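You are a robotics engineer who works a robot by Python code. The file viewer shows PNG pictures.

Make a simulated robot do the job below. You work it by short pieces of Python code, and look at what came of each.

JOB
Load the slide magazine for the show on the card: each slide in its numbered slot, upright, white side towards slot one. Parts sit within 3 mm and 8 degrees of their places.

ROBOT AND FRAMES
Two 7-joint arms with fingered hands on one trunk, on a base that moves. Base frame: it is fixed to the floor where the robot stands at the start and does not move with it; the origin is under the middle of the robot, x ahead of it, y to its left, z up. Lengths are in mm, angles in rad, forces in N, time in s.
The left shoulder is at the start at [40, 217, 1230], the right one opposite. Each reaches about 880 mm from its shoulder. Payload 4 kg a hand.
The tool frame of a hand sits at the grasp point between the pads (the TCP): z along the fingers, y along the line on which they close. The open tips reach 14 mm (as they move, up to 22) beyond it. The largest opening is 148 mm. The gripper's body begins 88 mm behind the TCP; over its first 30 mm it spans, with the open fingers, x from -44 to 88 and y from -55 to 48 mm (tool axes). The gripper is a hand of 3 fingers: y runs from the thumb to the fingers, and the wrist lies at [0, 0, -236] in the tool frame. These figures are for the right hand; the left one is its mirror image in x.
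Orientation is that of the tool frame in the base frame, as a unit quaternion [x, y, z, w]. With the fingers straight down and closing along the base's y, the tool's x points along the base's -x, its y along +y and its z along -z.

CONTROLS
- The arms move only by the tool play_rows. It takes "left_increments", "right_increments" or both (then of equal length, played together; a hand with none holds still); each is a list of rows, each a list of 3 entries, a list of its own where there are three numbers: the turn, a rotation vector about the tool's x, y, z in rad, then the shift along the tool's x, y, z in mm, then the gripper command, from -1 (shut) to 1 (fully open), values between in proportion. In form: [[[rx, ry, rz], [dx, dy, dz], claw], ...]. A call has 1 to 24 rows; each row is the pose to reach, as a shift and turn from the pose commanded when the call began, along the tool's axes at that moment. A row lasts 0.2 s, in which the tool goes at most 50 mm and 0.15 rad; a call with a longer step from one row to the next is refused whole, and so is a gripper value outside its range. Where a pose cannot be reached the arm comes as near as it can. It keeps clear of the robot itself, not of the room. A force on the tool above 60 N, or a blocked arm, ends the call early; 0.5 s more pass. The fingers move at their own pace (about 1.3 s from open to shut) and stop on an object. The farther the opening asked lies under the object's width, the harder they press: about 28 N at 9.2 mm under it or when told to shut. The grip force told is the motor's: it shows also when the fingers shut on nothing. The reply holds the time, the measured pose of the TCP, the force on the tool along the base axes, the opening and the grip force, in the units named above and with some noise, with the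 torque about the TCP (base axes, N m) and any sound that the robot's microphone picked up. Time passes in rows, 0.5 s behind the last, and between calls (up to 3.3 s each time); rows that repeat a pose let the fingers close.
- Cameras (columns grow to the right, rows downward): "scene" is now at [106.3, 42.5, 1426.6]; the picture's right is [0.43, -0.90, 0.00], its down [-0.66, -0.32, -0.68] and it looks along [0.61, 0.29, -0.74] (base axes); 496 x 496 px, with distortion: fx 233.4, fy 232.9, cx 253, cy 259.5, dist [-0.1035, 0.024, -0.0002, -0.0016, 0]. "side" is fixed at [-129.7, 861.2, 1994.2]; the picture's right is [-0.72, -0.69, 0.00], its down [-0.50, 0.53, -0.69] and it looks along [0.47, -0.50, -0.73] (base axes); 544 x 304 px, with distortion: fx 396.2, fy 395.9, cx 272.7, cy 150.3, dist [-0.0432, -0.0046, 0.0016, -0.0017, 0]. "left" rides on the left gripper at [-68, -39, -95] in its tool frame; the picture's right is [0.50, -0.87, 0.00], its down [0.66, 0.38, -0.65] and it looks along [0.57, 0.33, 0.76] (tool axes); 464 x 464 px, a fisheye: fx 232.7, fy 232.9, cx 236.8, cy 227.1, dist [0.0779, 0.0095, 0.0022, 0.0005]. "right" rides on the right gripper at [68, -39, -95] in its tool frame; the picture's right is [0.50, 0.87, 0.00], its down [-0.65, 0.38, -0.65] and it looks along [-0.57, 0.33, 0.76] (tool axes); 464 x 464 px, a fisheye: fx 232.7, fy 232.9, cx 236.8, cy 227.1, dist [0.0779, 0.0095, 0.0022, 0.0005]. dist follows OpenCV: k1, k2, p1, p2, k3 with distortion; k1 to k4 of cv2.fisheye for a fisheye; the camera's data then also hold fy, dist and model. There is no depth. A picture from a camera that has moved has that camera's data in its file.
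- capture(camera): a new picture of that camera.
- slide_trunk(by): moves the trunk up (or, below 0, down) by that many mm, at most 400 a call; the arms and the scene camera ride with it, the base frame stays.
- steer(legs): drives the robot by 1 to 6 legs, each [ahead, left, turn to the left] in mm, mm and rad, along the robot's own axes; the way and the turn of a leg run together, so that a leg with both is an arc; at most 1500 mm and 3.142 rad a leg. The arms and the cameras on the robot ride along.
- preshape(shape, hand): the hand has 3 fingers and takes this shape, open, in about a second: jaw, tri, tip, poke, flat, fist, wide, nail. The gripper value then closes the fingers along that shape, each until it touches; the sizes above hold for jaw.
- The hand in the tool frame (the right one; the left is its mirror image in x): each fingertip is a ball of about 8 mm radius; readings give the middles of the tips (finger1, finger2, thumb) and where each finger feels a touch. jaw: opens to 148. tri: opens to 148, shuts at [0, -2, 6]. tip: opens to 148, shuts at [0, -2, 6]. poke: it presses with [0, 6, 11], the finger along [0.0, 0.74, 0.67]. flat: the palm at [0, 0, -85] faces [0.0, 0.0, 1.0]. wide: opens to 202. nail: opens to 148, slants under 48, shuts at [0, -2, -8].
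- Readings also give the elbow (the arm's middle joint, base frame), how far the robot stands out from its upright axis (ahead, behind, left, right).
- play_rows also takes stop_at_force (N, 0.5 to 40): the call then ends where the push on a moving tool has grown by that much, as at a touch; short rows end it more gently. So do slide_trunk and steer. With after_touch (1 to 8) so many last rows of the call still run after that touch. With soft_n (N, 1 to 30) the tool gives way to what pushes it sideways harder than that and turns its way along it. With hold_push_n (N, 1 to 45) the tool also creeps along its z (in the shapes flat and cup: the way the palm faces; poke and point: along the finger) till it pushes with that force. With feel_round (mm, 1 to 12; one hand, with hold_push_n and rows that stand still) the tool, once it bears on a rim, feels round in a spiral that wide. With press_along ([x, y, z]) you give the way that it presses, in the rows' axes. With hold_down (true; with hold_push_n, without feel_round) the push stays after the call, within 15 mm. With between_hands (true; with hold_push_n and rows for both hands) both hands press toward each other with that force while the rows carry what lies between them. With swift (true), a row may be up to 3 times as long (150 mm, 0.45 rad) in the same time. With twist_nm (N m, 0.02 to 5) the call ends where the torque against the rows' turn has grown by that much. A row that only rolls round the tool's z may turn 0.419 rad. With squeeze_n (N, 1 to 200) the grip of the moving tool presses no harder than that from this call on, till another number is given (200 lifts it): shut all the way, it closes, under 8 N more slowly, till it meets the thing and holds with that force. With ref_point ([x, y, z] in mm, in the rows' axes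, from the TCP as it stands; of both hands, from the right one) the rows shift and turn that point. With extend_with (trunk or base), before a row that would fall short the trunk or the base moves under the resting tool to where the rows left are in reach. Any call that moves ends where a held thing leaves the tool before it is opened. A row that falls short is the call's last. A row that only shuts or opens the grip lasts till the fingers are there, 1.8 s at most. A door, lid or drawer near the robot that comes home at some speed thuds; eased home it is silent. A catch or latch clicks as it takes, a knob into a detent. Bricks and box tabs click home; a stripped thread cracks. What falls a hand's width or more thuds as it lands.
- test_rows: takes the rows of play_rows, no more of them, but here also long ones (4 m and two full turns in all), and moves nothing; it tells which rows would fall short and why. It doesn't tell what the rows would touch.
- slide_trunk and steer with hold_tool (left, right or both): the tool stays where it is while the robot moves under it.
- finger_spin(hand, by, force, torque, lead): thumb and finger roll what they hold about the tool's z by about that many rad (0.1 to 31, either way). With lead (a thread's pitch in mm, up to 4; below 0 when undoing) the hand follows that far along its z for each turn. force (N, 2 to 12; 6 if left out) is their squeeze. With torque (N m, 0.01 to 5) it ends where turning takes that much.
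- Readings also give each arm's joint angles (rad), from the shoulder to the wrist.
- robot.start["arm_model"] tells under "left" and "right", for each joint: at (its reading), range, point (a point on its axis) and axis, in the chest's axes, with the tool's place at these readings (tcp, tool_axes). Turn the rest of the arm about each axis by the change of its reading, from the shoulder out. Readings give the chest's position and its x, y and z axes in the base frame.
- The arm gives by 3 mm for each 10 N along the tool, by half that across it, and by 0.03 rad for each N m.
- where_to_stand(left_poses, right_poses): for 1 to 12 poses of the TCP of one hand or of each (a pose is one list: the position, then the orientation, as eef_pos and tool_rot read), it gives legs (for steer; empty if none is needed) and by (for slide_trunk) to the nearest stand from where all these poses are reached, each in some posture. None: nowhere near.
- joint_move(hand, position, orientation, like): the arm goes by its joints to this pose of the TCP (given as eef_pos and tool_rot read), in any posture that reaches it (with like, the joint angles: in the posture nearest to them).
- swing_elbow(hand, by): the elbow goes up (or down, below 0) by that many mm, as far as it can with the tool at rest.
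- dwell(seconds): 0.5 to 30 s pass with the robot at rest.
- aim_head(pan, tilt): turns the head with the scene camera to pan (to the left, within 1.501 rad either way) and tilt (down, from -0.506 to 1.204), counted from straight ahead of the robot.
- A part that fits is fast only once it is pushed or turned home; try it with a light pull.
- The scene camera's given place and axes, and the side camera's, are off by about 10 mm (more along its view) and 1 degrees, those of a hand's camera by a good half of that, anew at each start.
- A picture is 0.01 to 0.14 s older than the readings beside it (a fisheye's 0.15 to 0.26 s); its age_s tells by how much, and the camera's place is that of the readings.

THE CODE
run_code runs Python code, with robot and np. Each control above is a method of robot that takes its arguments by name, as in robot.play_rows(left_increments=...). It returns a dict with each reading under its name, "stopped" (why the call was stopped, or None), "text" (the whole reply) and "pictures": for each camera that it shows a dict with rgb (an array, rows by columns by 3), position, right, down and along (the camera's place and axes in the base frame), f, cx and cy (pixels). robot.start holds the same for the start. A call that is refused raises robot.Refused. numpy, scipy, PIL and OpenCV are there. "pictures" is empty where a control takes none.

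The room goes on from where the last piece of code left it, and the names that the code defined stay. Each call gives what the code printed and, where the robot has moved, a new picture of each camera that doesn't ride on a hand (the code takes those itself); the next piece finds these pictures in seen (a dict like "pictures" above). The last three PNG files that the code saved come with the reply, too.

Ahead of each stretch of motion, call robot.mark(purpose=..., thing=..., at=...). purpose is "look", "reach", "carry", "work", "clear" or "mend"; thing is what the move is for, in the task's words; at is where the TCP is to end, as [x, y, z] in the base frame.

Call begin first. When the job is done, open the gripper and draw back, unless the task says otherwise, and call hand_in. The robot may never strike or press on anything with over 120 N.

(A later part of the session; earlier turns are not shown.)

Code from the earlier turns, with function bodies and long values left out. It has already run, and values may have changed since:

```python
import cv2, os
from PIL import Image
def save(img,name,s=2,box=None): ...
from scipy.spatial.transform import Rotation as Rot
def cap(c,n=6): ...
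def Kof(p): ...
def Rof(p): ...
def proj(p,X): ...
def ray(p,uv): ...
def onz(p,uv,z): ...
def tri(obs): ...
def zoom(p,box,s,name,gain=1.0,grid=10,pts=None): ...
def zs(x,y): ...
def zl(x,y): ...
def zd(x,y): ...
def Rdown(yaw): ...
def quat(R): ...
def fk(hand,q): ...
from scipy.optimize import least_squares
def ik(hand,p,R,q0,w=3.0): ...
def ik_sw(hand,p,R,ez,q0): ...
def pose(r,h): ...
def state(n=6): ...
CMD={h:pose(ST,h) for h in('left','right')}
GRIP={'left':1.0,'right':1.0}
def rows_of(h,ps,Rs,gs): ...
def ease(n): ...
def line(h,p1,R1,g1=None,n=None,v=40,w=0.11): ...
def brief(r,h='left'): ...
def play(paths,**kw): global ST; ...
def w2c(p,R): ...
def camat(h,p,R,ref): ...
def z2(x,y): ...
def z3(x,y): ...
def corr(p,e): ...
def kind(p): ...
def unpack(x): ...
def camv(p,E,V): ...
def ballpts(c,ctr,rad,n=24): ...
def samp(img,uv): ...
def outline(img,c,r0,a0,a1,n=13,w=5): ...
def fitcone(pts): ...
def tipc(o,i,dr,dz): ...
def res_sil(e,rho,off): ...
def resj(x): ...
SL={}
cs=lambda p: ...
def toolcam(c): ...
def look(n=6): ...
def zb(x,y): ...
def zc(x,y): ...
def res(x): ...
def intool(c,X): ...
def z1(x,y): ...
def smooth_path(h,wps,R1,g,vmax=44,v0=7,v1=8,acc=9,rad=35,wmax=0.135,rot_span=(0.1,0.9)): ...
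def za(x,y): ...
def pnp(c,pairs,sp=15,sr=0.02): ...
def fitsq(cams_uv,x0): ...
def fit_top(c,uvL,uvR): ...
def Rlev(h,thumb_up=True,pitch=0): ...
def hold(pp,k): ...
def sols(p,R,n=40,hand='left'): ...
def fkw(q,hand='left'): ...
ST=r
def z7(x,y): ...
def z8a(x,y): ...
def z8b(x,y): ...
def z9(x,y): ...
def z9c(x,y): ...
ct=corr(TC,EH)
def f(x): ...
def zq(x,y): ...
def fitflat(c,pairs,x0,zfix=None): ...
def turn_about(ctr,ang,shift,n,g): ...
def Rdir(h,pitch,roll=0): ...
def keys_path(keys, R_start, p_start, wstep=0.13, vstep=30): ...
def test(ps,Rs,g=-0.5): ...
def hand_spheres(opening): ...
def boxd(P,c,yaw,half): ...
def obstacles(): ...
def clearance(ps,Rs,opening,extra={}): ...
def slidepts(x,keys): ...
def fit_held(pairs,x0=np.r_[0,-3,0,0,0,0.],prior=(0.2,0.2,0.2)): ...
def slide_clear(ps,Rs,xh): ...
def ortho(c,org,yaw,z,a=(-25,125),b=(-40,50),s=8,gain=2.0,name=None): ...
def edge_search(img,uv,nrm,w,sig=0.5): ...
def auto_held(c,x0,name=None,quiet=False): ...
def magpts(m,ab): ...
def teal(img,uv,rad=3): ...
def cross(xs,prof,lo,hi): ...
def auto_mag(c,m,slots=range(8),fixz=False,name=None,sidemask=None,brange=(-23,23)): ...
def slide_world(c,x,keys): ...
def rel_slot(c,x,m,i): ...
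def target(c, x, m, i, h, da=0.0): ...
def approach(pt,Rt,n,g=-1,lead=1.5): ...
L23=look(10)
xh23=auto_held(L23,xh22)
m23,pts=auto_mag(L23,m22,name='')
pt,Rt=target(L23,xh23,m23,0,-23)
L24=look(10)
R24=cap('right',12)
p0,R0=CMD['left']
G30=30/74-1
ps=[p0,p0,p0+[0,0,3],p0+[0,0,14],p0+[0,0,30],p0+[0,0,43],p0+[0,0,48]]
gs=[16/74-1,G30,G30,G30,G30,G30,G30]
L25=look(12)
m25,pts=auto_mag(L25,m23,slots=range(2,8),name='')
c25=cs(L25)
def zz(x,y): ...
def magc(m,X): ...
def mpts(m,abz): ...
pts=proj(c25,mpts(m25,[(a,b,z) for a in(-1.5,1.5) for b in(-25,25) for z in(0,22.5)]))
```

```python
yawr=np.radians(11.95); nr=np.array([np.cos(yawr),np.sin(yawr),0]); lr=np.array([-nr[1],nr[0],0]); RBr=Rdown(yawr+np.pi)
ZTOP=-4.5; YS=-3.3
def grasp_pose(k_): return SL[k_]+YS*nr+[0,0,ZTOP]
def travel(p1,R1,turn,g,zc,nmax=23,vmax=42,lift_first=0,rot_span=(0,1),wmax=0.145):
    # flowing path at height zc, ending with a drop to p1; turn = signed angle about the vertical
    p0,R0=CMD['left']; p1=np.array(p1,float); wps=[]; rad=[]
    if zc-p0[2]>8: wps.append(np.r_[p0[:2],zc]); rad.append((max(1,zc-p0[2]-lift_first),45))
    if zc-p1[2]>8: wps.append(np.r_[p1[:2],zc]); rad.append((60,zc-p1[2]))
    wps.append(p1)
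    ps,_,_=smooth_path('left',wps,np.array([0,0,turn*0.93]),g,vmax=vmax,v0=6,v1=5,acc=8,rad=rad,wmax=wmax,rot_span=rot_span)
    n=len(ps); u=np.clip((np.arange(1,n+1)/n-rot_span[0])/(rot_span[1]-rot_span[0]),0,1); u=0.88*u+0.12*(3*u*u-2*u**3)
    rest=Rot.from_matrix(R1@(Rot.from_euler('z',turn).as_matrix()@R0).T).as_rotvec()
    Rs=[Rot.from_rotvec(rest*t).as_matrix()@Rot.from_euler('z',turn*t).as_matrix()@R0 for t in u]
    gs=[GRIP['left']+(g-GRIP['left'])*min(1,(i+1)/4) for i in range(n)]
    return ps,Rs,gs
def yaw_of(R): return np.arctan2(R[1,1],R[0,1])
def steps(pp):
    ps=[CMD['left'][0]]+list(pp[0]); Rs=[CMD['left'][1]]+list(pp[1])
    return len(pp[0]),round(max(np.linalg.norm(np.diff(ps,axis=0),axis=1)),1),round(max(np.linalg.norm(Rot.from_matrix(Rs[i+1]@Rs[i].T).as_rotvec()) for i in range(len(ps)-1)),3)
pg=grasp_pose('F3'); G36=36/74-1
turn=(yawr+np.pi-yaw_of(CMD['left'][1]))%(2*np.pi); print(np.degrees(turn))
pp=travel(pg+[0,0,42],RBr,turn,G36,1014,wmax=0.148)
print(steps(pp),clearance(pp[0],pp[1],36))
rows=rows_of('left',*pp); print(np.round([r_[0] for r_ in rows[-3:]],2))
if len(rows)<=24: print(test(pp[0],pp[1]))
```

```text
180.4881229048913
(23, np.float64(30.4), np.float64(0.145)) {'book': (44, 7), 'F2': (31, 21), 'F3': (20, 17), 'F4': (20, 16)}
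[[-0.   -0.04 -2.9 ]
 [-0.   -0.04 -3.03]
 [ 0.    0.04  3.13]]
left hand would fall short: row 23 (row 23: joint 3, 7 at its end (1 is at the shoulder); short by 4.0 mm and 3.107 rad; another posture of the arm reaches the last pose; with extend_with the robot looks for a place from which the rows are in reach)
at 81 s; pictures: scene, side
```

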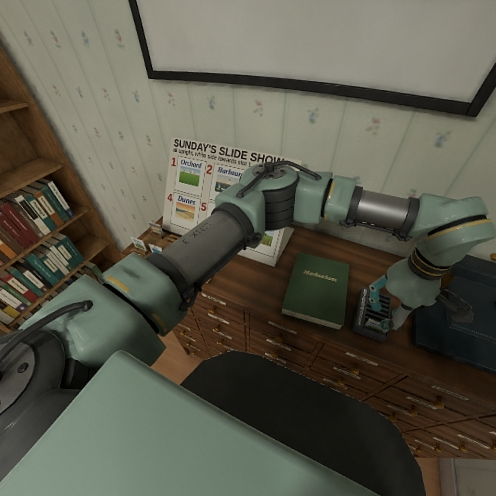

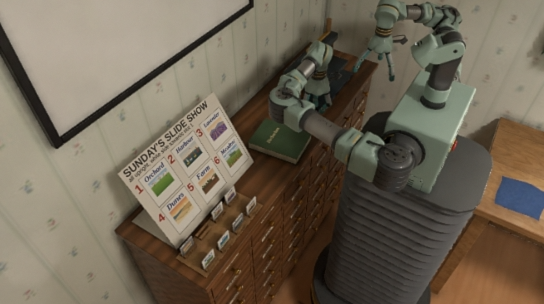

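```python
def rows_of(h,ps,Rs,gs):
    p0,R0=CMD[h]; out=[]; prev=np.zeros(3)
    for p,R,g in zip(ps,Rs,gs):
        v=Rot.from_matrix(R0.T@R).as_rotvec(); a=np.linalg.norm(v)
        if a>1e-6:
            alt=v*(a-2*np.pi)/a
            if np.linalg.norm(alt-prev)<np.linalg.norm(v-prev): v=alt
        prev=v; out.append([v.tolist(),(R0.T@(np.array(p)-p0)).tolist(),float(g)])
    return out
def go(pp,**kw):
    assert len(pp[0])<=24,len(pp[0])
    t=robot.test_rows(left_increments=rows_of('left',*pp))['text'].split('\n')[0]
    assert t.startswith('every'),t
    return play({'left':pp},**kw)
EDG_R=[((-1,1,0.04),(-1,1,0.7),10),((-0.95,1,0),(0.95,1,0),18),((1,-1,0.03),(1,-1,0.7),10),((1,-0.5,0),(1,0.5,0),3)]
def auto_rack(c,Xtop,name='b.png'):
    # a standing slide, in the tool frame
    p,R=toolcam(c); img=c['rgb']
    flip=np.dot(R[:,1],nr)<0; Rs_=R.T@Rdown(yawr+(np.pi if flip else 0))
    x=np.r_[R.T@(Xtop-p),Rot.from_matrix(Rs_).as_rotvec()]; x_in=x.copy()
    K=np.vstack([np.array(a)+np.linspace(0,1,n)[:,None]*(np.array(b)-np.array(a)) for a,b,n in EDG_R]); dK=np.vstack([np.tile((np.array(b)-np.array(a))*0.01,(n,1)) for a,b,n in EDG_R])
    v=img.astype(int); mk=cv2.dilate((v[...,1]-v[...,0]>14).astype(np.uint8)&(v[...,2]-v[...,0]>8).astype(np.uint8),np.ones((5,5),np.uint8))
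    for w in (3.0,2.2,1.5,1.2):
        uv=proj(ct,slidepts(x,K)); tg=proj(ct,slidepts(x,K+dK))-uv; tg/=np.linalg.norm(tg,axis=1)[:,None]; nr_=np.c_[-tg[:,1],tg[:,0]]
        q,g,ok=edge_search(img,uv,nr_,w); u=np.round(uv).astype(int); ok&=(g>4)&(mk[u[:,1],u[:,0]]==0)
        f=lambda y: np.r_[((proj(ct,slidepts(y,K))-q)*nr_).sum(1)[ok]/0.3,(y[3:]-x_in[3:])/np.array([0.05,0.004,0.02]),(y[:3]-x_in[:3])/np.array([4,4,1.5])]
        s=least_squares(f,x,loss='cauchy',x_scale='jac'); x=s.x
    print('rack slide: top in tool',x[:3],'vs expected',x[:3]-x_in[:3],'turn',np.degrees(x[3:]),'n',ok.sum(),'/',len(ok),'med',np.round(np.median(np.abs(s.fun[:-6]))*.3,2))
    zoom(c,(170,90,300,260),6,name,1.5,10,proj(ct,slidepts(x,K))); return x
robot.mark(purpose='reach',thing='Harbour slide',at=pg.tolist())
r=go(hold(pp,1))
L26=look(8); xr=auto_rack(L26,SL['F3'])
```

```text
t 86.9 stop None pos [ 415.9  440.6 1011.2] err [-0.42 -0.24  0.3 ] roterr deg [-0.05  0.48 -0.09] F [0.1, 0.1, -0.3] open 36.4 ff 0.0
  tips [[-23.0, 13.7, 6.0], [22.3, 12.8, 5.8], [0.1, -26.6, 5.8]] q [1.079, 1.29, -0.897, 1.969, -2.44, 2.272, -0.168] elbow [154.6, 530.4, 1183.7]
   ["left joints allow a turn about the tool's z of: [2.967, -3.491]"]
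cam-tool [ 415.49  440.77 1010.64] err [-0.83 -0.07 -0.25] rot [-0.02  0.28 -0.06]
rack slide: top in tool [ 1.38 -4.83 36.7 ] vs expected [ 1.25 -0.52 -0.52] turn [0.8  0.05 0.24] n 41 / 41 med 0.11
at 87 s; pictures: scene, side, b.png
```

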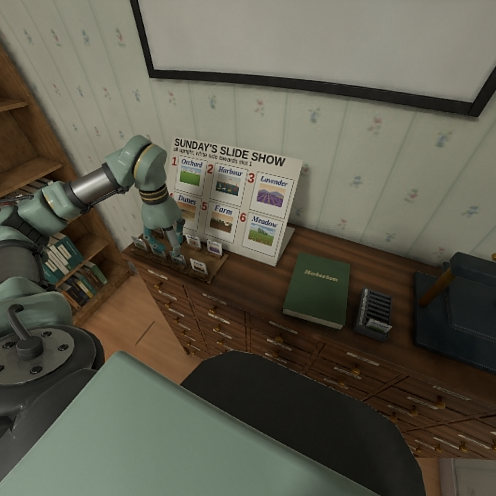

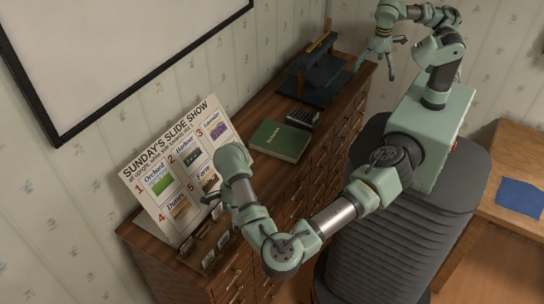

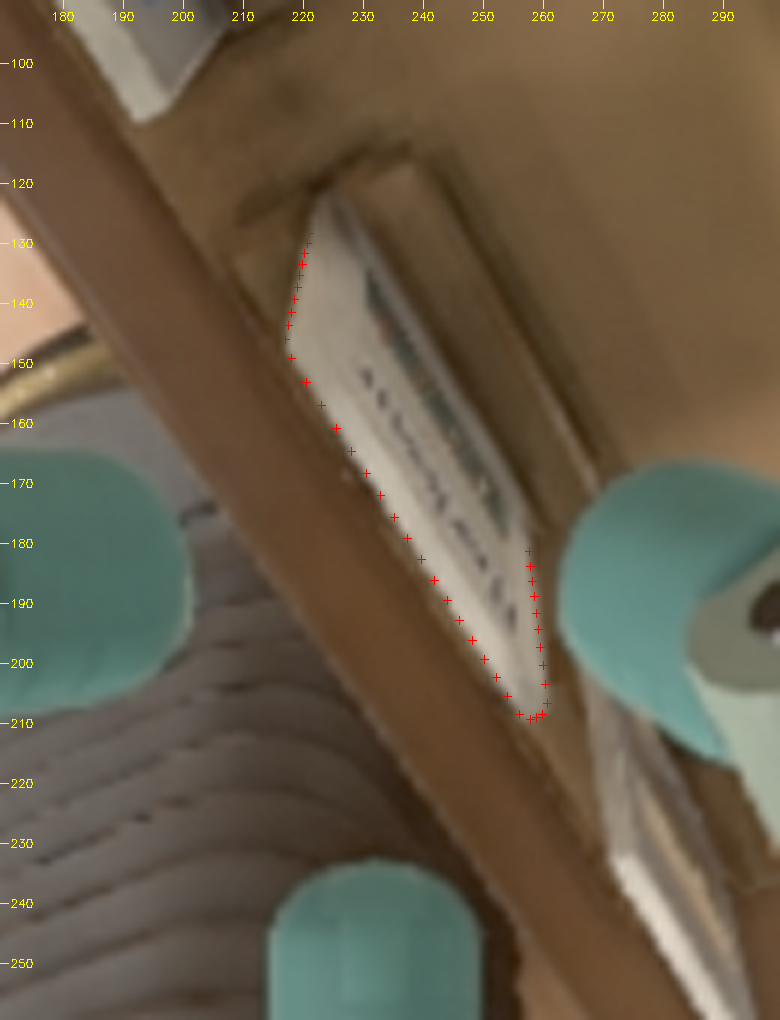

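```python
def grasp(c,xr,ztop=None):
    ztop=ZTOP if ztop is None else ztop
    p,R=toolcam(c); pc,Rc=CMD['left']
    pt=pc+R@(xr[:3]-np.array([0,YS,ztop])); Rt=Rot.from_euler('z',-xr[5]).as_matrix()@Rc
    ps,Rs,gs=approach(pt,Rt,4,GRIP['left'],lead=2.2)
    G24=24/74-1; gs=[gs[0],gs[0],(gs[0]+G24)/2,G24]
    ps+=[pt]*3; Rs+=[Rt]*3; gs+=[G24,-1,-1]
    return go((ps,Rs,gs),squeeze_n=4)
r=grasp(L26,xr)
L27=look(6); x27,im=auto_held(L27,np.r_[0,YS,ZTOP,0,0,0],'b.png')
```

```text
t 89.6 stop None pos [417.4 438.2 969. ] err [-0.49 -1.59 -0.69] roterr deg [-0.05  0.48  0.14] F [-0.3, -0.3, -0.1] open 2.2 ff 3.7
  tips [[-7.0, 5.1, 6.2], [7.1, 4.9, 5.9], [-0.4, -10.0, 6.0]] q [0.955, 1.279, -0.885, 1.967, -2.426, 2.133, -0.089] elbow [152.2, 528.4, 1168.3]
   ['left_mean force: [-0.06, 0.15, 0.08]', 'left_touch: [[-3.9, 1.3, 5.9], [4.1, 0.9, 6.6], [-0.3, -4.8, 6.4]]', "left joints allow a turn about the tool's z of: [2.967, -3.316]"]
cam-tool [417.29 437.21 969.76] err [-0.6  -2.58  0.08] rot [-0.01  0.35  0.11]
held: top [-2.11 -4.13 -5.04] turn [-1.95  0.23 -0.12] bottom mid [-1.91 -2.43 44.93] rms px 0.1 n 52 / 52
at 90 s; pictures: scene, side, b.png
```

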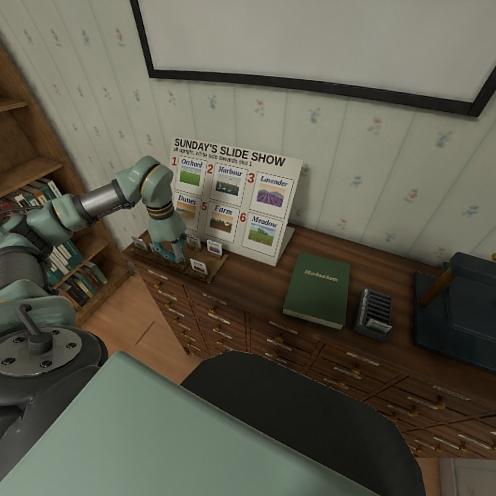

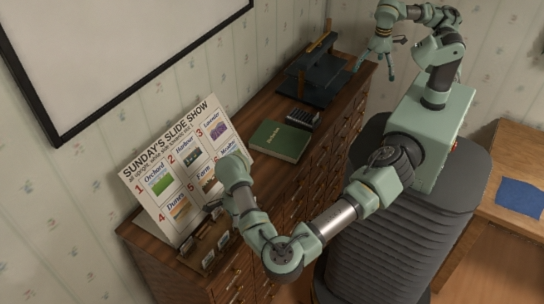

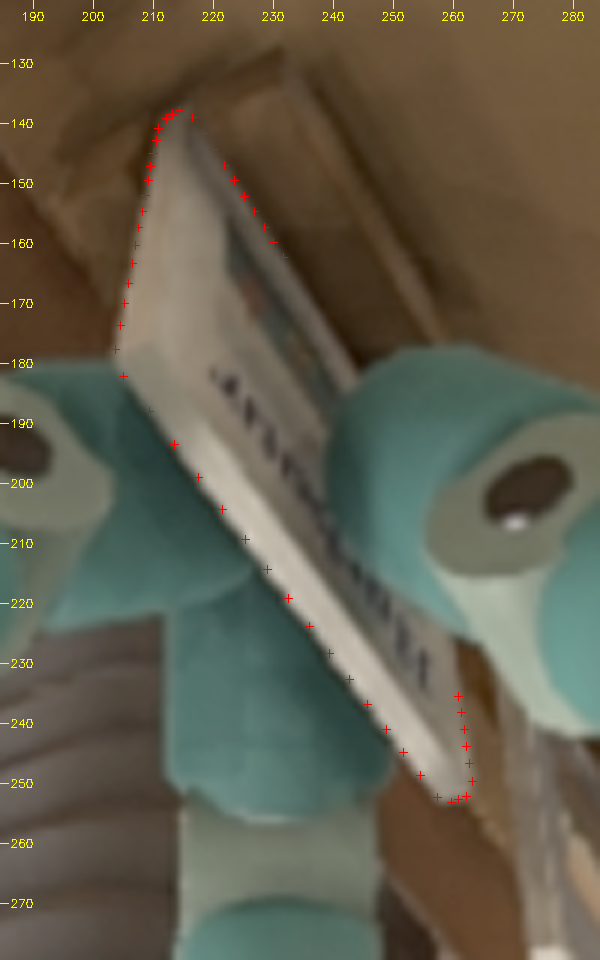

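```python
robot.mark(purpose='carry',thing='Harbour slide to slot 2',at=[562,-91,990])
p0,R0=CMD['left']
ps=[p0+[0,0,z] for z in (1.5,4,6)]
r=go(hold((ps,[R0]*3,[-1]*3),4))
L28=look(6); x28,im2=auto_held(L28,x27,'')
Image.fromarray(np.hstack([im,im2])).save('b.png')
```

```text
t 91.1 stop None pos [417.7 439.8 976. ] err [-0.19  0.01  0.31] roterr deg [-0.05  0.48  0.14] F [-0.1, -0.8, 0.4] open 2.3 ff 4.4
  tips [[-7.0, 5.1, 6.2], [7.1, 4.9, 5.9], [-0.4, -10.0, 6.0]] q [0.974, 1.281, -0.887, 1.965, -2.428, 2.152, -0.103] elbow [152.3, 528.6, 1169.9]
   ['left_mean force: [0.18, -0.13, -0.11]', 'left_touch: [[-4.1, 0.7, 6.0], [4.2, 0.7, 6.3], [0.0, -5.3, 6.4]]', "left joints allow a turn about the tool's z of: [2.967, -3.316]"]
cam-tool [417.49 440.13 975.07] err [-0.4   0.34 -0.61] rot [0.01 0.44 0.14]
held: top [-2.97 -3.53 -6.67] turn [0.31 0.29 0.45] bottom mid [-2.72 -3.8  43.33] rms px 0.1 n 50 / 52
at 91 s; pictures: scene, side, b.png
```

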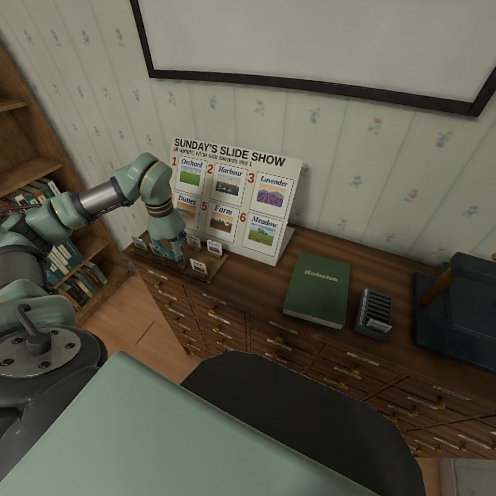

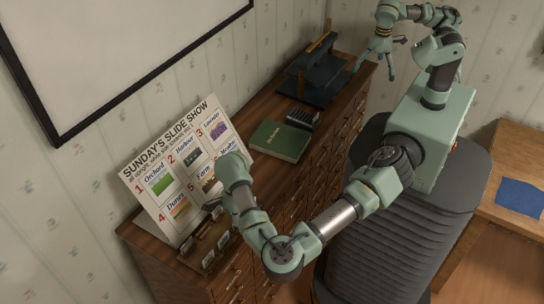

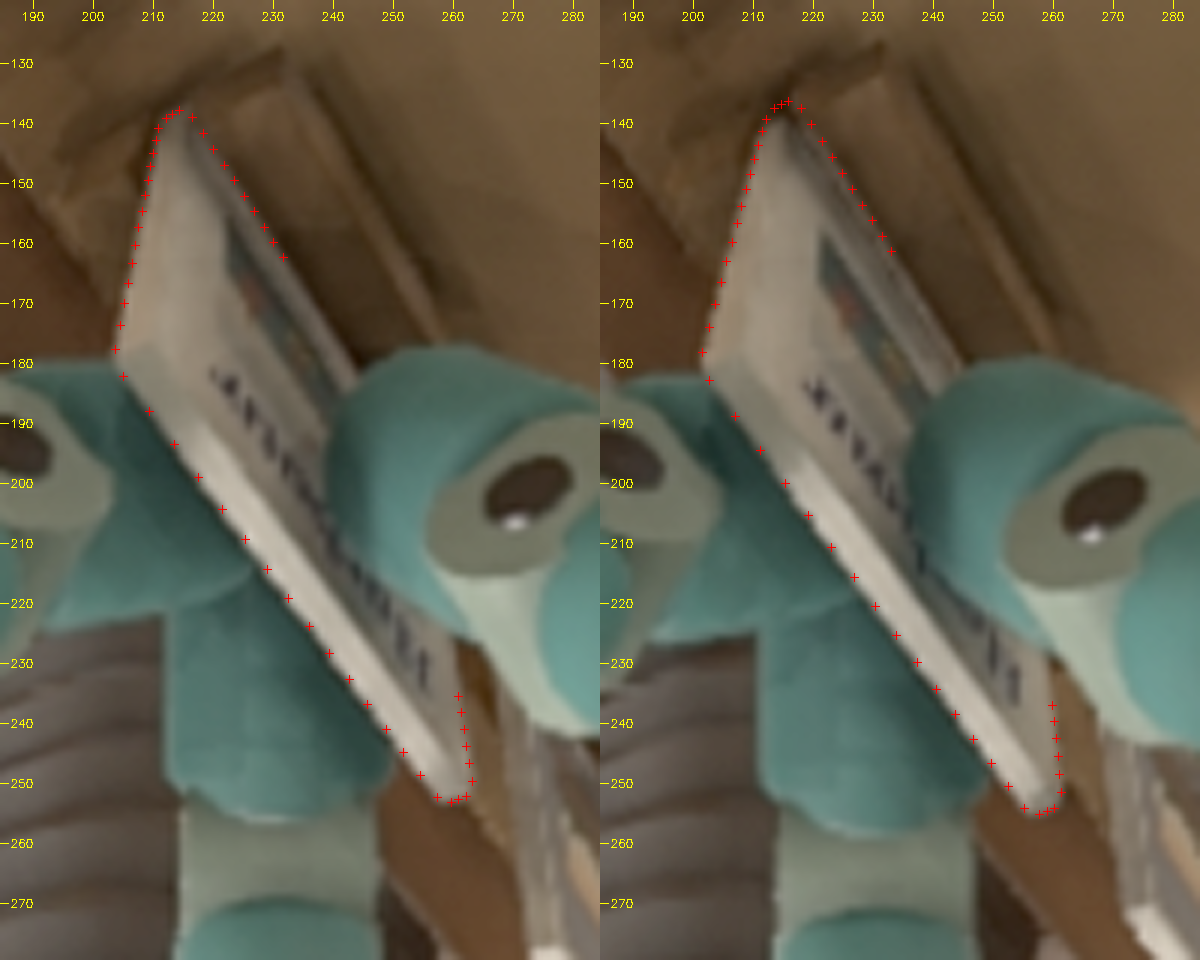

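```python
MAG=np.r_[547.0,-92.5,np.radians(11.27),948.0]
def abs_target(x,i,h,flip,m=None,da=0.):
    m=MAG if m is None else m
    Rt=Rdown(m[2]+(np.pi if flip else 0))@Rot.from_rotvec(x[3:]).as_matrix().T
    return magpts(m,[14*i+da,0])[0]+[0,0,h]-Rt@slidepts(x,[(0,0,1)])[0],Rt
xg=np.r_[-2.9,-3.7,-6.4,np.radians(-1.4),0,0]
pt,Rt=abs_target(xg,1,42,False)
turn=-((yaw_of(CMD['left'][1])-yaw_of(Rt))%(2*np.pi))
p0,R0=CMD['left']
def carry_path(pt,Rt,turn,n,zc=1038,n_lift=2):
    p0,R0=CMD['left']; W=[p0,np.r_[p0[:2],zc],np.r_[pt[:2],max(zc-6,pt[2])]]
    a,b,c=W; A=b+(a-b)/np.linalg.norm(a-b)*min(26,zc-p0[2]); C_=b+(c-b)/np.linalg.norm(c-b)*45
    pts=[a]+[(1-t)**2*A+2*t*(1-t)*b+t*t*C_ for t in np.linspace(0,1,30)]+[C_+(pt-C_)*t for t in np.linspace(0,1,30)[1:]]
    pts=np.array(pts); sa_=np.r_[0,np.cumsum(np.linalg.norm(np.diff(pts,axis=0),axis=1))]; k_=np.arange(n)
    lo,hi=5,60
    for _ in range(40):
        vm=(lo+hi)/2; v=np.minimum(np.minimum(5+6*k_,7+8*(n-1-k_)),vm)
        if v.sum()<sa_[-1]: lo=vm
        else: hi=vm
    sk=np.cumsum(v)/v.sum()*sa_[-1]; ps=[np.array([np.interp(s_,sa_,pts[:,j]) for j in range(3)]) for s_ in sk]
    w=np.where(k_<n_lift,0,1.); w[n_lift]=0.75; w[-1]=0.75; u=np.cumsum(w)/w.sum()
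    rest=Rot.from_matrix(Rt@(Rot.from_euler('z',turn).as_matrix()@R0).T).as_rotvec()
    return ps,[Rot.from_rotvec(rest*t).as_matrix()@Rot.from_euler('z',turn*t).as_matrix()@R0 for t in u],[-1]*n
pp=carry_path(pt,Rt,turn,24)
RACK=['B1','B3','B4','F1','F2','F4']; SL['B4']=np.array([518.8,386.1,973.2])
print(np.degrees(turn),steps(pp),clearance(pp[0],pp[1],3),slide_clear(pp[0],pp[1],xg)); print(np.array(pp[0])[:7])
r=go(pp)
L29=look(6); x29,im=auto_held(L29,xg,'b.png')
```

```text
-180.44384708457923 (24, np.float64(29.1), np.float64(0.146)) {'F2': (28, 0), 'F4': (25, 0)} {'cabinet': (19, 0), 'book': (39, 18), 'F2': (23, 2), 'F4': (21, 6)}
[[ 417.89  439.79  980.69]
 [ 417.89  439.79  991.69]
 [ 417.89  439.79 1008.69]
 [ 420.02  432.1  1029.21]
 [ 427.33  405.7  1037.37]
 [ 435.1   377.67 1037.47]
 [ 442.87  349.63 1037.23]]
t 97.2 stop None pos [ 562.3  -86.4 1033.5] err [-1.34 -0.17 -0.01] roterr deg [-0.12  0.14  0.34] F [0.4, -0.4, 0.1] open 2.3 ff 4.0
  tips [[-5.5, 5.5, 4.9], [7.1, 4.9, 5.9], [-0.4, -10.0, 6.0]] q [1.637, -0.075, -1.518, 1.428, -2.142, 1.986, -2.267] elbow [465.9, 178.5, 1257.7]
   ['left_touch: [[-3.6, 0.5, 6.4], [4.0, 1.0, 5.7], [-0.3, -6.1, 5.8]]', "left joints allow a turn about the tool's z of: [0.698, -5.585]"]
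cam-tool [ 562.3   -88.96 1034.11] err [-1.34 -2.74  0.6 ] rot [-0.21  0.24  0.27]
held: top [-2.36 -3.5  -5.55] turn [-2.42  1.22 -0.76] bottom mid [-1.29 -1.4  44.4 ] rms px 0.09 n 52 / 52
at 97 s; pictures: scene, side, b.png
```

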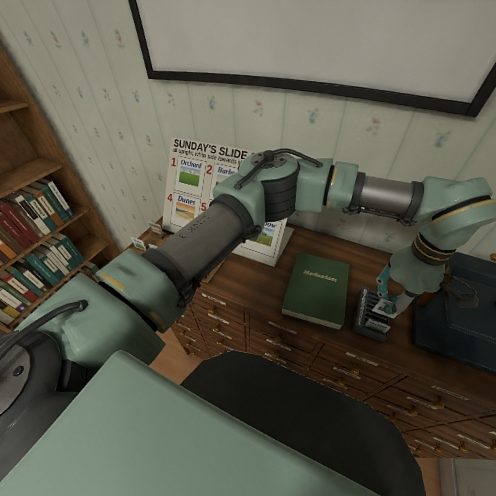

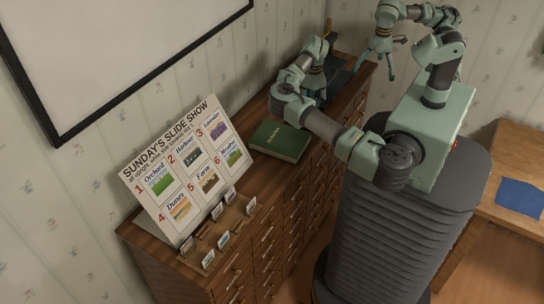

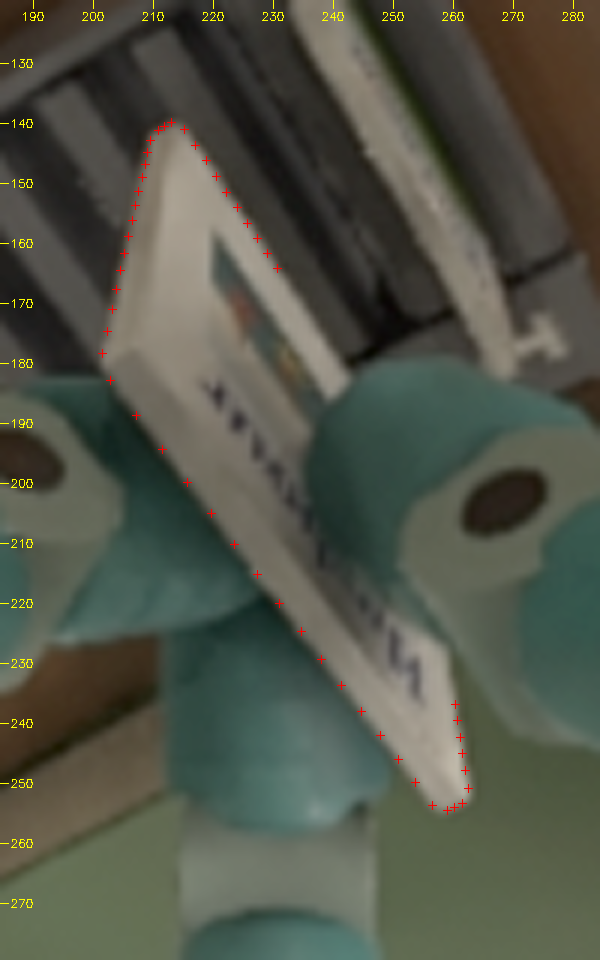

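```python
pt,Rt=abs_target(x29,1,5,False)
r=go(hold(approach(pt,Rt,4),2))
L30=look(10); x30=auto_held(L30,x29)
m30,pts=auto_mag(L30,MAG,slots=range(1,8),name='')
print(rel_slot(L30,x30,m30,1))
zoom(L30,(90,90,310,280),5,'a.png',1.9,10,pts)
```

```text
t 98.4 stop None pos [562.7 -86.1 997.3] err [-0.83  0.87  0.04] roterr deg [ 0.05  0.23 -0.12] F [-0.4, 0.0, -1.1] open 2.3 ff 4.2
  tips [[-5.5, 5.5, 4.9], [7.1, 4.9, 5.9], [-0.4, -10.0, 6.0]] q [1.569, -0.063, -1.545, 1.435, -2.157, 1.923, -2.262] elbow [469.0, 181.1, 1230.6]
   ['left_mean force: [0.06, 0.03, -0.4]', 'left_touch: [[-3.9, 0.5, 5.9], [4.1, 1.1, 5.7], [-1.2, -5.5, 6.5]]', "left joints allow a turn about the tool's z of: [0.698, -5.585]"]
cam-tool [562.92 -86.49 998.19] err [-0.61  0.47  0.93] rot [ 0.18  0.12 -0.02]
held: top [-2.34 -3.48 -5.48] turn [-2.53  1.2  -0.76] bottom mid [-1.28 -1.29 44.46] rms px 0.07 n 52 / 52
mag [546.9 -92. ] yaw 11.21 z 945.91 n 58 20 med 0.16
[[ -0.44 -24.74   7.87]
 [ -0.47  25.25   8.03]
 [ -0.48   0.09  57.95]]
at 98 s; pictures: scene, side, a.png
```

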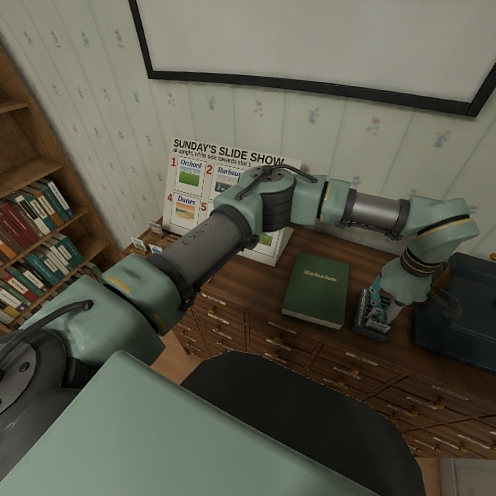

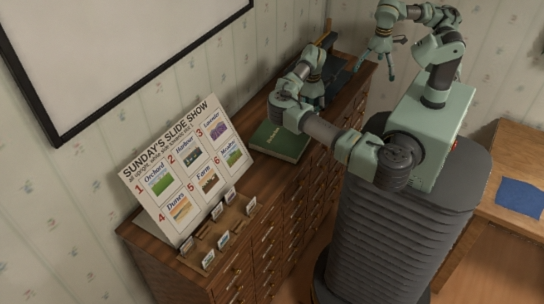

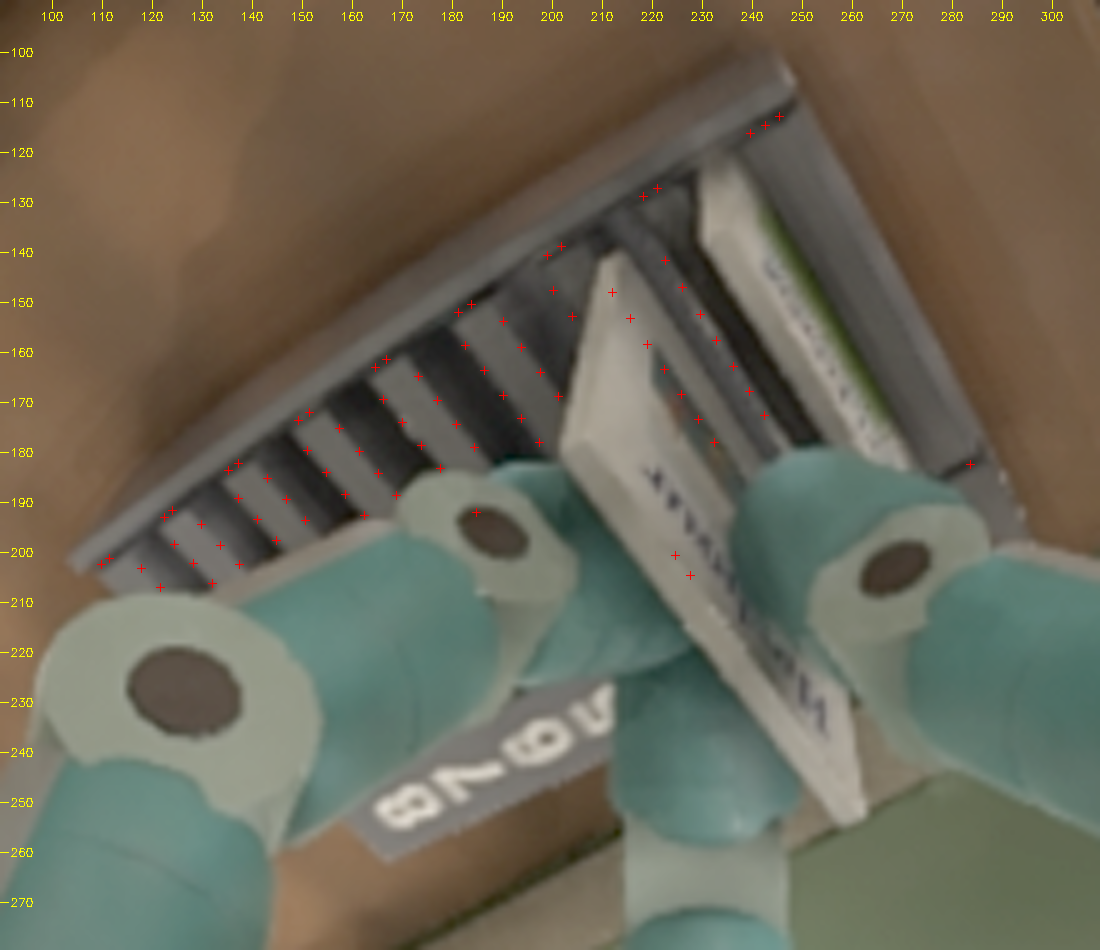

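```python
def auto_mag2(c,x,slots,name=''):
    # height from the mean of the commanded and the read pose, so that only place and yaw are fitted
    p,R=toolcam(c); ztrue=(CMD['left'][0][2]*2+p[2]+ST['left_eef_pos'][2])/4
    m=MAG.copy(); m[3]=MAG[3]+(p[2]-ztrue)
    c2=dict(c); img=c['rgb'].copy()
    hull=cv2.convexHull(np.round(proj(ct,slidepts(x,[(a,b,d) for a in(-1,1) for b in(-1,1) for d in(0,1)]))).astype(np.int32))
    cv2.fillConvexPoly(img,hull,(255,255,255)); c2['rgb']=img
    return auto_mag(c2,m,slots=slots,fixz=True,name=name)
m30,pts=auto_mag2(L30,x30,range(1,8)); print(rel_slot(L30,x30,m30,1))
pt,Rt=target(L30,x30,m30,1,-2.2); p0,R0=CMD['left']; print(pt-p0)
ps=[np.r_[pt[:2],p0[2]+(pt[2]-p0[2])*t] for t in (0.2,0.5,0.75,0.9,1)]
r=go(hold((ps,[Rt]*len(ps),[-1]*len(ps)),2),stop_at_force=1.8)
L31=look(10); x31=auto_held(L31,x30)
m31,pts=auto_mag2(L31,x31,range(1,8)); print(rel_slot(L31,x31,m31,1))
zoom(L31,(160,90,310,280),6,'a.png',1.9,10)
R31=cap('right',12); zoom(R31,(260,245,330,320),13,'b.png',2.0,10)
```

```text
mag [545.42 -93.19] yaw 11.43 z 948.67 n 41 19 med 0.19
[[  1.15 -23.93   5.1 ]
 [  1.3   26.07   5.26]
 [  1.2    0.91  55.18]]
[-1.   -1.14 -7.39]
t 100.0 stop None pos [562.2 -87.7 990.7] err [-0.33  0.41  0.83] roterr deg [-0.06 -0.12 -0.29] F [0.7, -0.3, -0.4] open 2.6 ff 4.0
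  tips [[-5.5, 5.5, 4.9], [7.1, 4.9, 5.9], [-0.4, -10.0, 6.0]] q [1.553, -0.063, -1.55, 1.442, -2.166, 1.906, -2.248] elbow [467.9, 183.5, 1221.9]
   ['left_mean force: [0.38, 0.27, 0.0]', 'left_touch: [[-4.5, 0.8, 6.3], [4.0, 0.7, 6.5], [0.4, -4.4, 6.3]]', "left joints allow a turn about the tool's z of: [0.873, -5.585]"]
cam-tool [562.73 -88.96 989.25] err [ 0.2  -0.85 -0.62] rot [ 0.02 -0.12 -0.11]
held: top [-2.25 -3.43 -5.16] turn [-3.02  1.53 -0.18] bottom mid [-0.91 -0.8  44.75] rms px 0.1 n 52 / 52
mag [546.42 -93.48] yaw 11.26 z 947.31 n 29 25 med 0.16
[[  0.02 -25.74  -2.76]
 [  0.46  24.26  -2.66]
 [ -0.37  -0.83  47.29]]
at 100 s; pictures: scene, side, a.png, b.png
```

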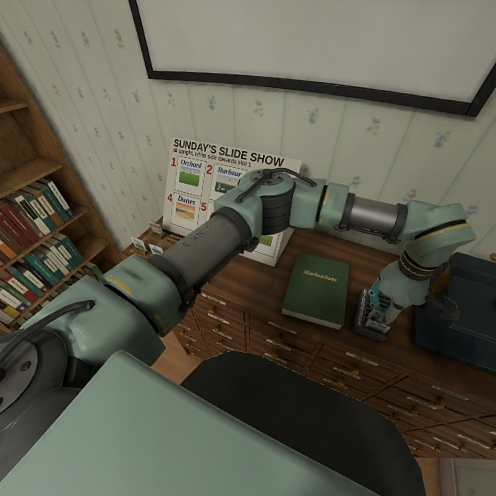

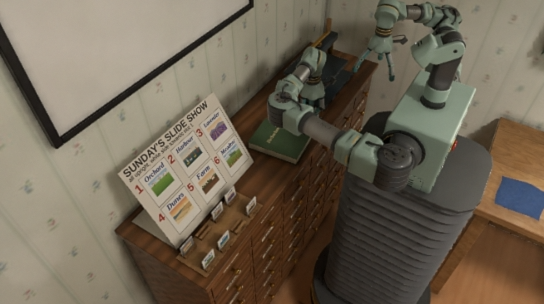

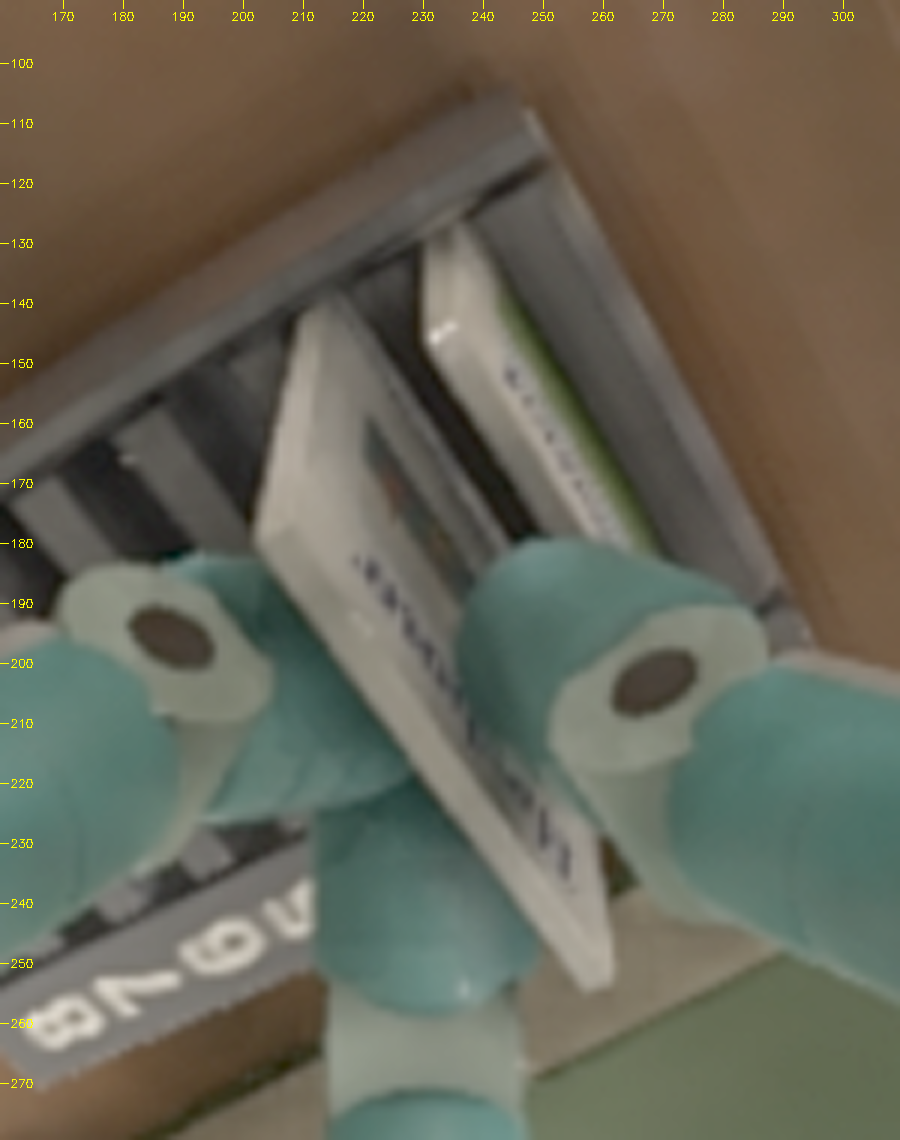

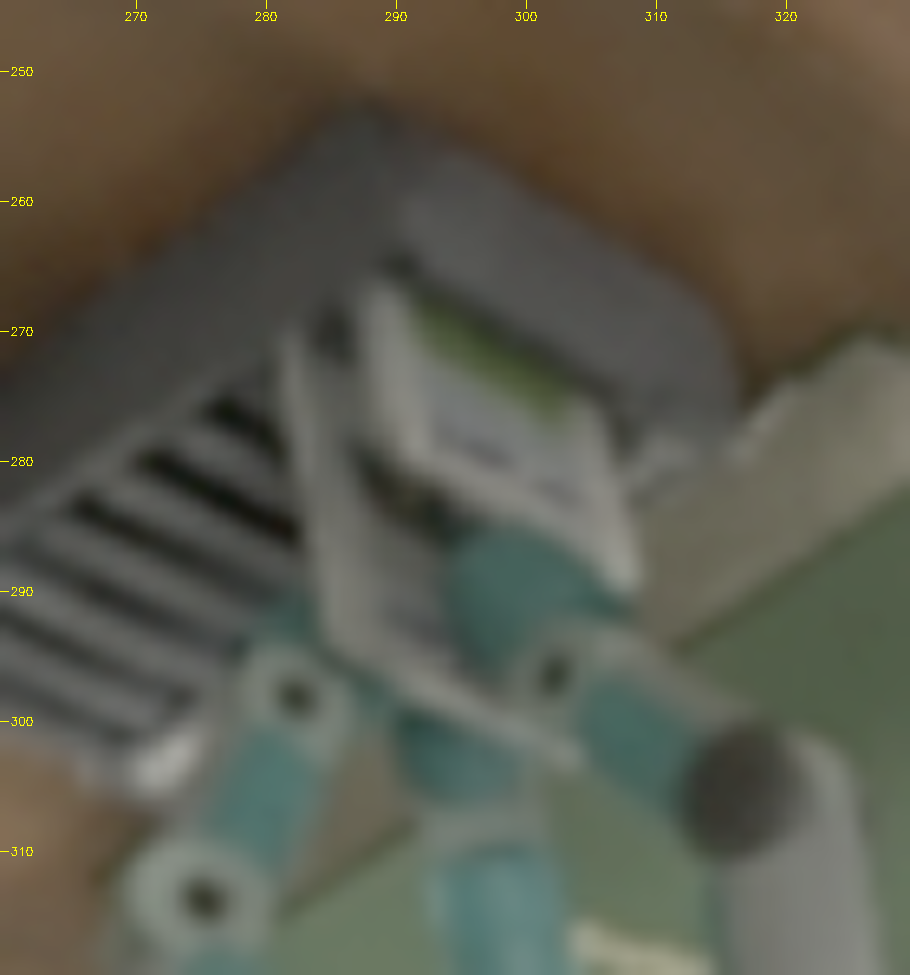

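```python
def release(rise=28,gopen=G36):
    p0,R0=CMD['left']; G8=8/74-1
    ps=[p0,p0,p0+[0,0,1],p0+[0,0,0.3*rise],p0+[0,0,0.7*rise],p0+[0,0,rise]]; gs=[G8,G8,14/74-1,26/74-1,gopen,gopen]
    return go(hold((ps,[R0]*len(ps),gs),1))
robot.mark(purpose='clear',thing='Harbour slide in slot 2',at=(CMD['left'][0]+[0,0,28]).tolist())
r=release()
L32=look(10); c32=cs(L32)
m32,pts=auto_mag(L32,MAG,slots=range(3,8),name='')
zoom(L32,(120,80,310,250),6,'a.png',1.9,10,proj(c32,mpts(m32,[(14*i+a,b,25.3) for i in(0,1) for a in(-1.5,1.5) for b in(-25,25)])))
```

```text
t 102.3 stop None pos [ 563.5  -87.8 1018.5] err [0.97 0.31 0.63] roterr deg [ 0.1  -0.1  -0.29] F [0.7, 0.4, -0.9] open 35.1 ff 0.1
  tips [[-22.4, 12.9, 5.7], [22.1, 13.5, 6.1], [0.3, -26.3, 6.0]] q [1.613, -0.065, -1.517, 1.436, -2.138, 1.957, -2.274] elbow [468.0, 185.2, 1240.1]
   ["left joints allow a turn about the tool's z of: [0.698, -5.585]"]
cam-tool [ 562.61  -88.11 1018.47] err [ 0.08 -0.    0.61] rot [ 0.05 -0.07 -0.16]
mag [546.96 -92.54] yaw 11.35 z 948.77 n 39 23 med 0.1
at 102 s; pictures: scene, side, a.png
```

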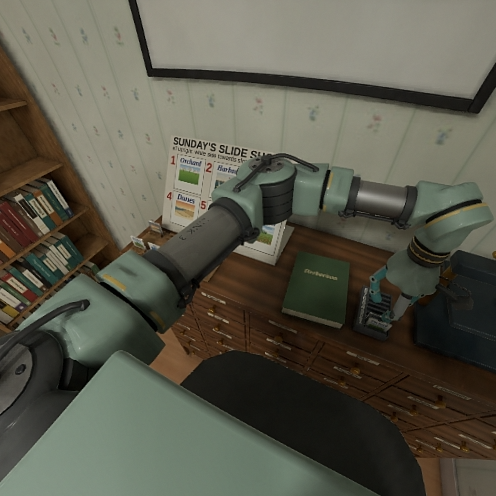

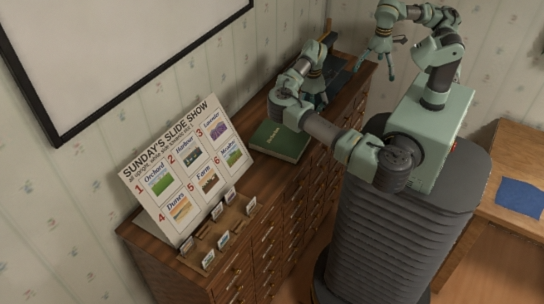

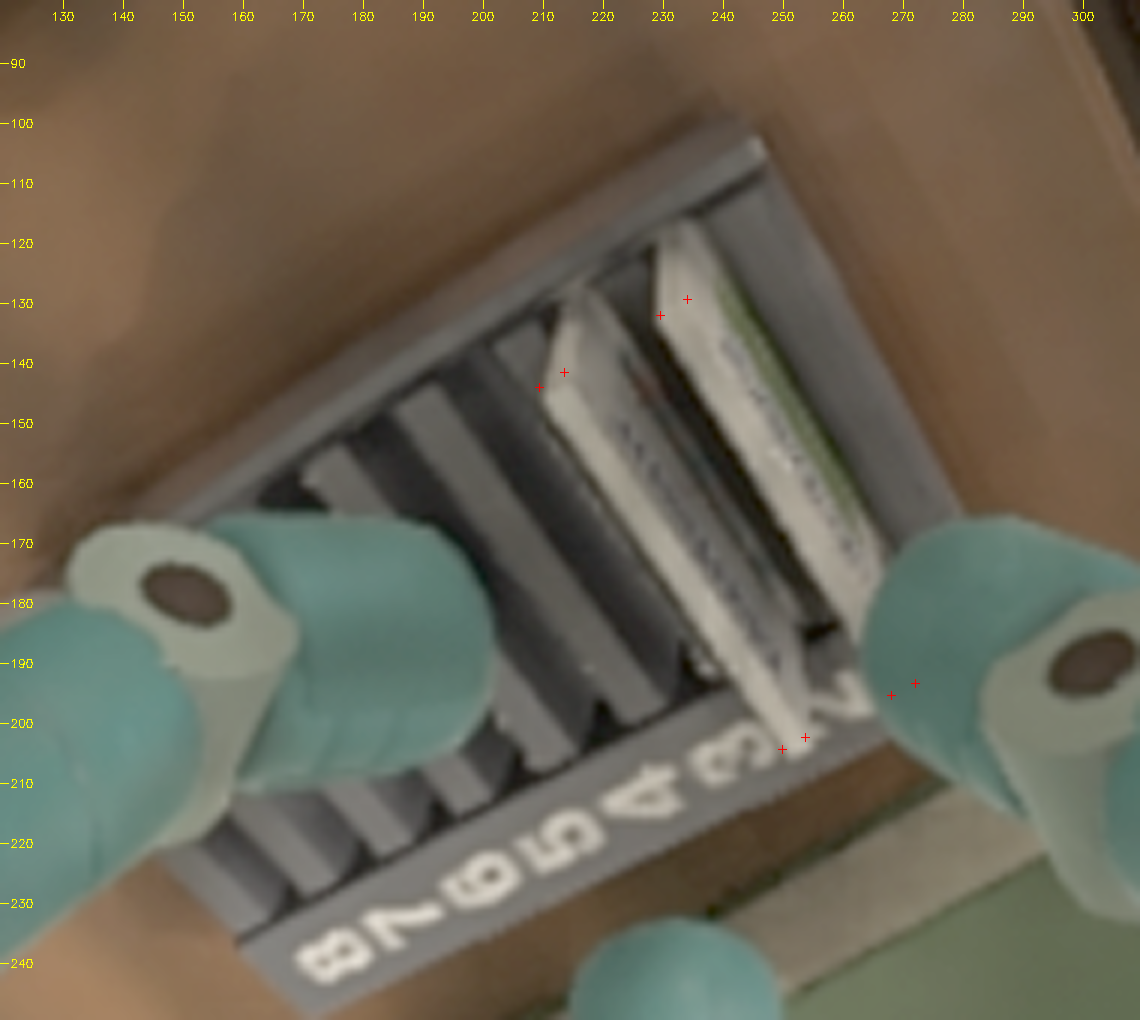

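```python
def bow_path(p1,R1,turn,g,n,bow=35,zend_lift=0,w_end=0.7):
    p0,R0=CMD['left']; p1=np.array(p1,float); k_=np.arange(n)
    v=np.minimum(np.minimum(0.3+0.25*k_,0.22+0.25*(n-1-k_)),1); s_=np.cumsum(v)/v.sum()
    ps=[p0+(p1-p0)*t-bow*nr*4*t*(1-t)+np.array([0,0,zend_lift])*4*t*(1-t) for t in s_]
    w=np.ones(n); w[0]=0.8; w[-1]=w_end; u=np.cumsum(w)/w.sum()
    rest=Rot.from_matrix(R1@(Rot.from_euler('z',turn).as_matrix()@R0).T).as_rotvec()
    Rs=[Rot.from_rotvec(rest*t).as_matrix()@Rot.from_euler('z',turn*t).as_matrix()@R0 for t in u]
    return ps,Rs,[GRIP['left']+(g-GRIP['left'])*min(1,(i+1)/4) for i in range(n)]
pg=grasp_pose('B4')
turn=(yawr+np.pi-yaw_of(CMD['left'][1]))%(2*np.pi)
pp=bow_path(pg+[0,0,42],RBr,turn,G36,22,bow=30)
c=clearance(pp[0],pp[1],36); print(np.degrees(turn),steps(pp),c, clearance([pg+[0,0,42],pg],[RBr,RBr],36))
assert c.get('card',(99,))[0]>15
robot.mark(purpose='reach',thing='Lavender slide',at=pg.tolist())
r=go(hold(pp,2))
L33=look(8); xr=auto_rack(L33,SL['B4'])
```

```text
181.30017072432452 (22, np.float64(25.9), np.float64(0.147)) {'B3': (30, 20), 'B4': (23, 18), 'card': (34, 20)} {'cabinet': (33, 0), 'B3': (13, 0), 'B4': (4, 0), 'card': (13, 0)}
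t 107.9 stop None pos [ 514.7  385.7 1009.1] err [-0.87  0.28 -1.6 ] roterr deg [-0.   -0.    0.07] F [0.8, 0.3, 0.0] open 35.3 ff 0.0
  tips [[-22.4, 12.9, 5.7], [22.1, 13.5, 6.1], [0.3, -26.3, 6.0]] q [1.339, 1.0, -1.15, 1.754, -2.484, 2.278, -0.082] elbow [265.2, 495.1, 1185.0]
   ['left_mean force: [-0.29, -0.19, -0.14]', "left joints allow a turn about the tool's z of: [3.142, -3.316]"]
cam-tool [ 514.74  385.1  1009.55] err [-0.83 -0.32 -1.15] rot [ 0.06  0.05 -0.09]
rack slide: top in tool [ 0.9  -2.67 36.1 ] vs expected [ 1.    1.53 -0.25] turn [1.49 0.09 0.27] n 36 / 41 med 0.09
at 108 s; pictures: scene, side, b.png
```

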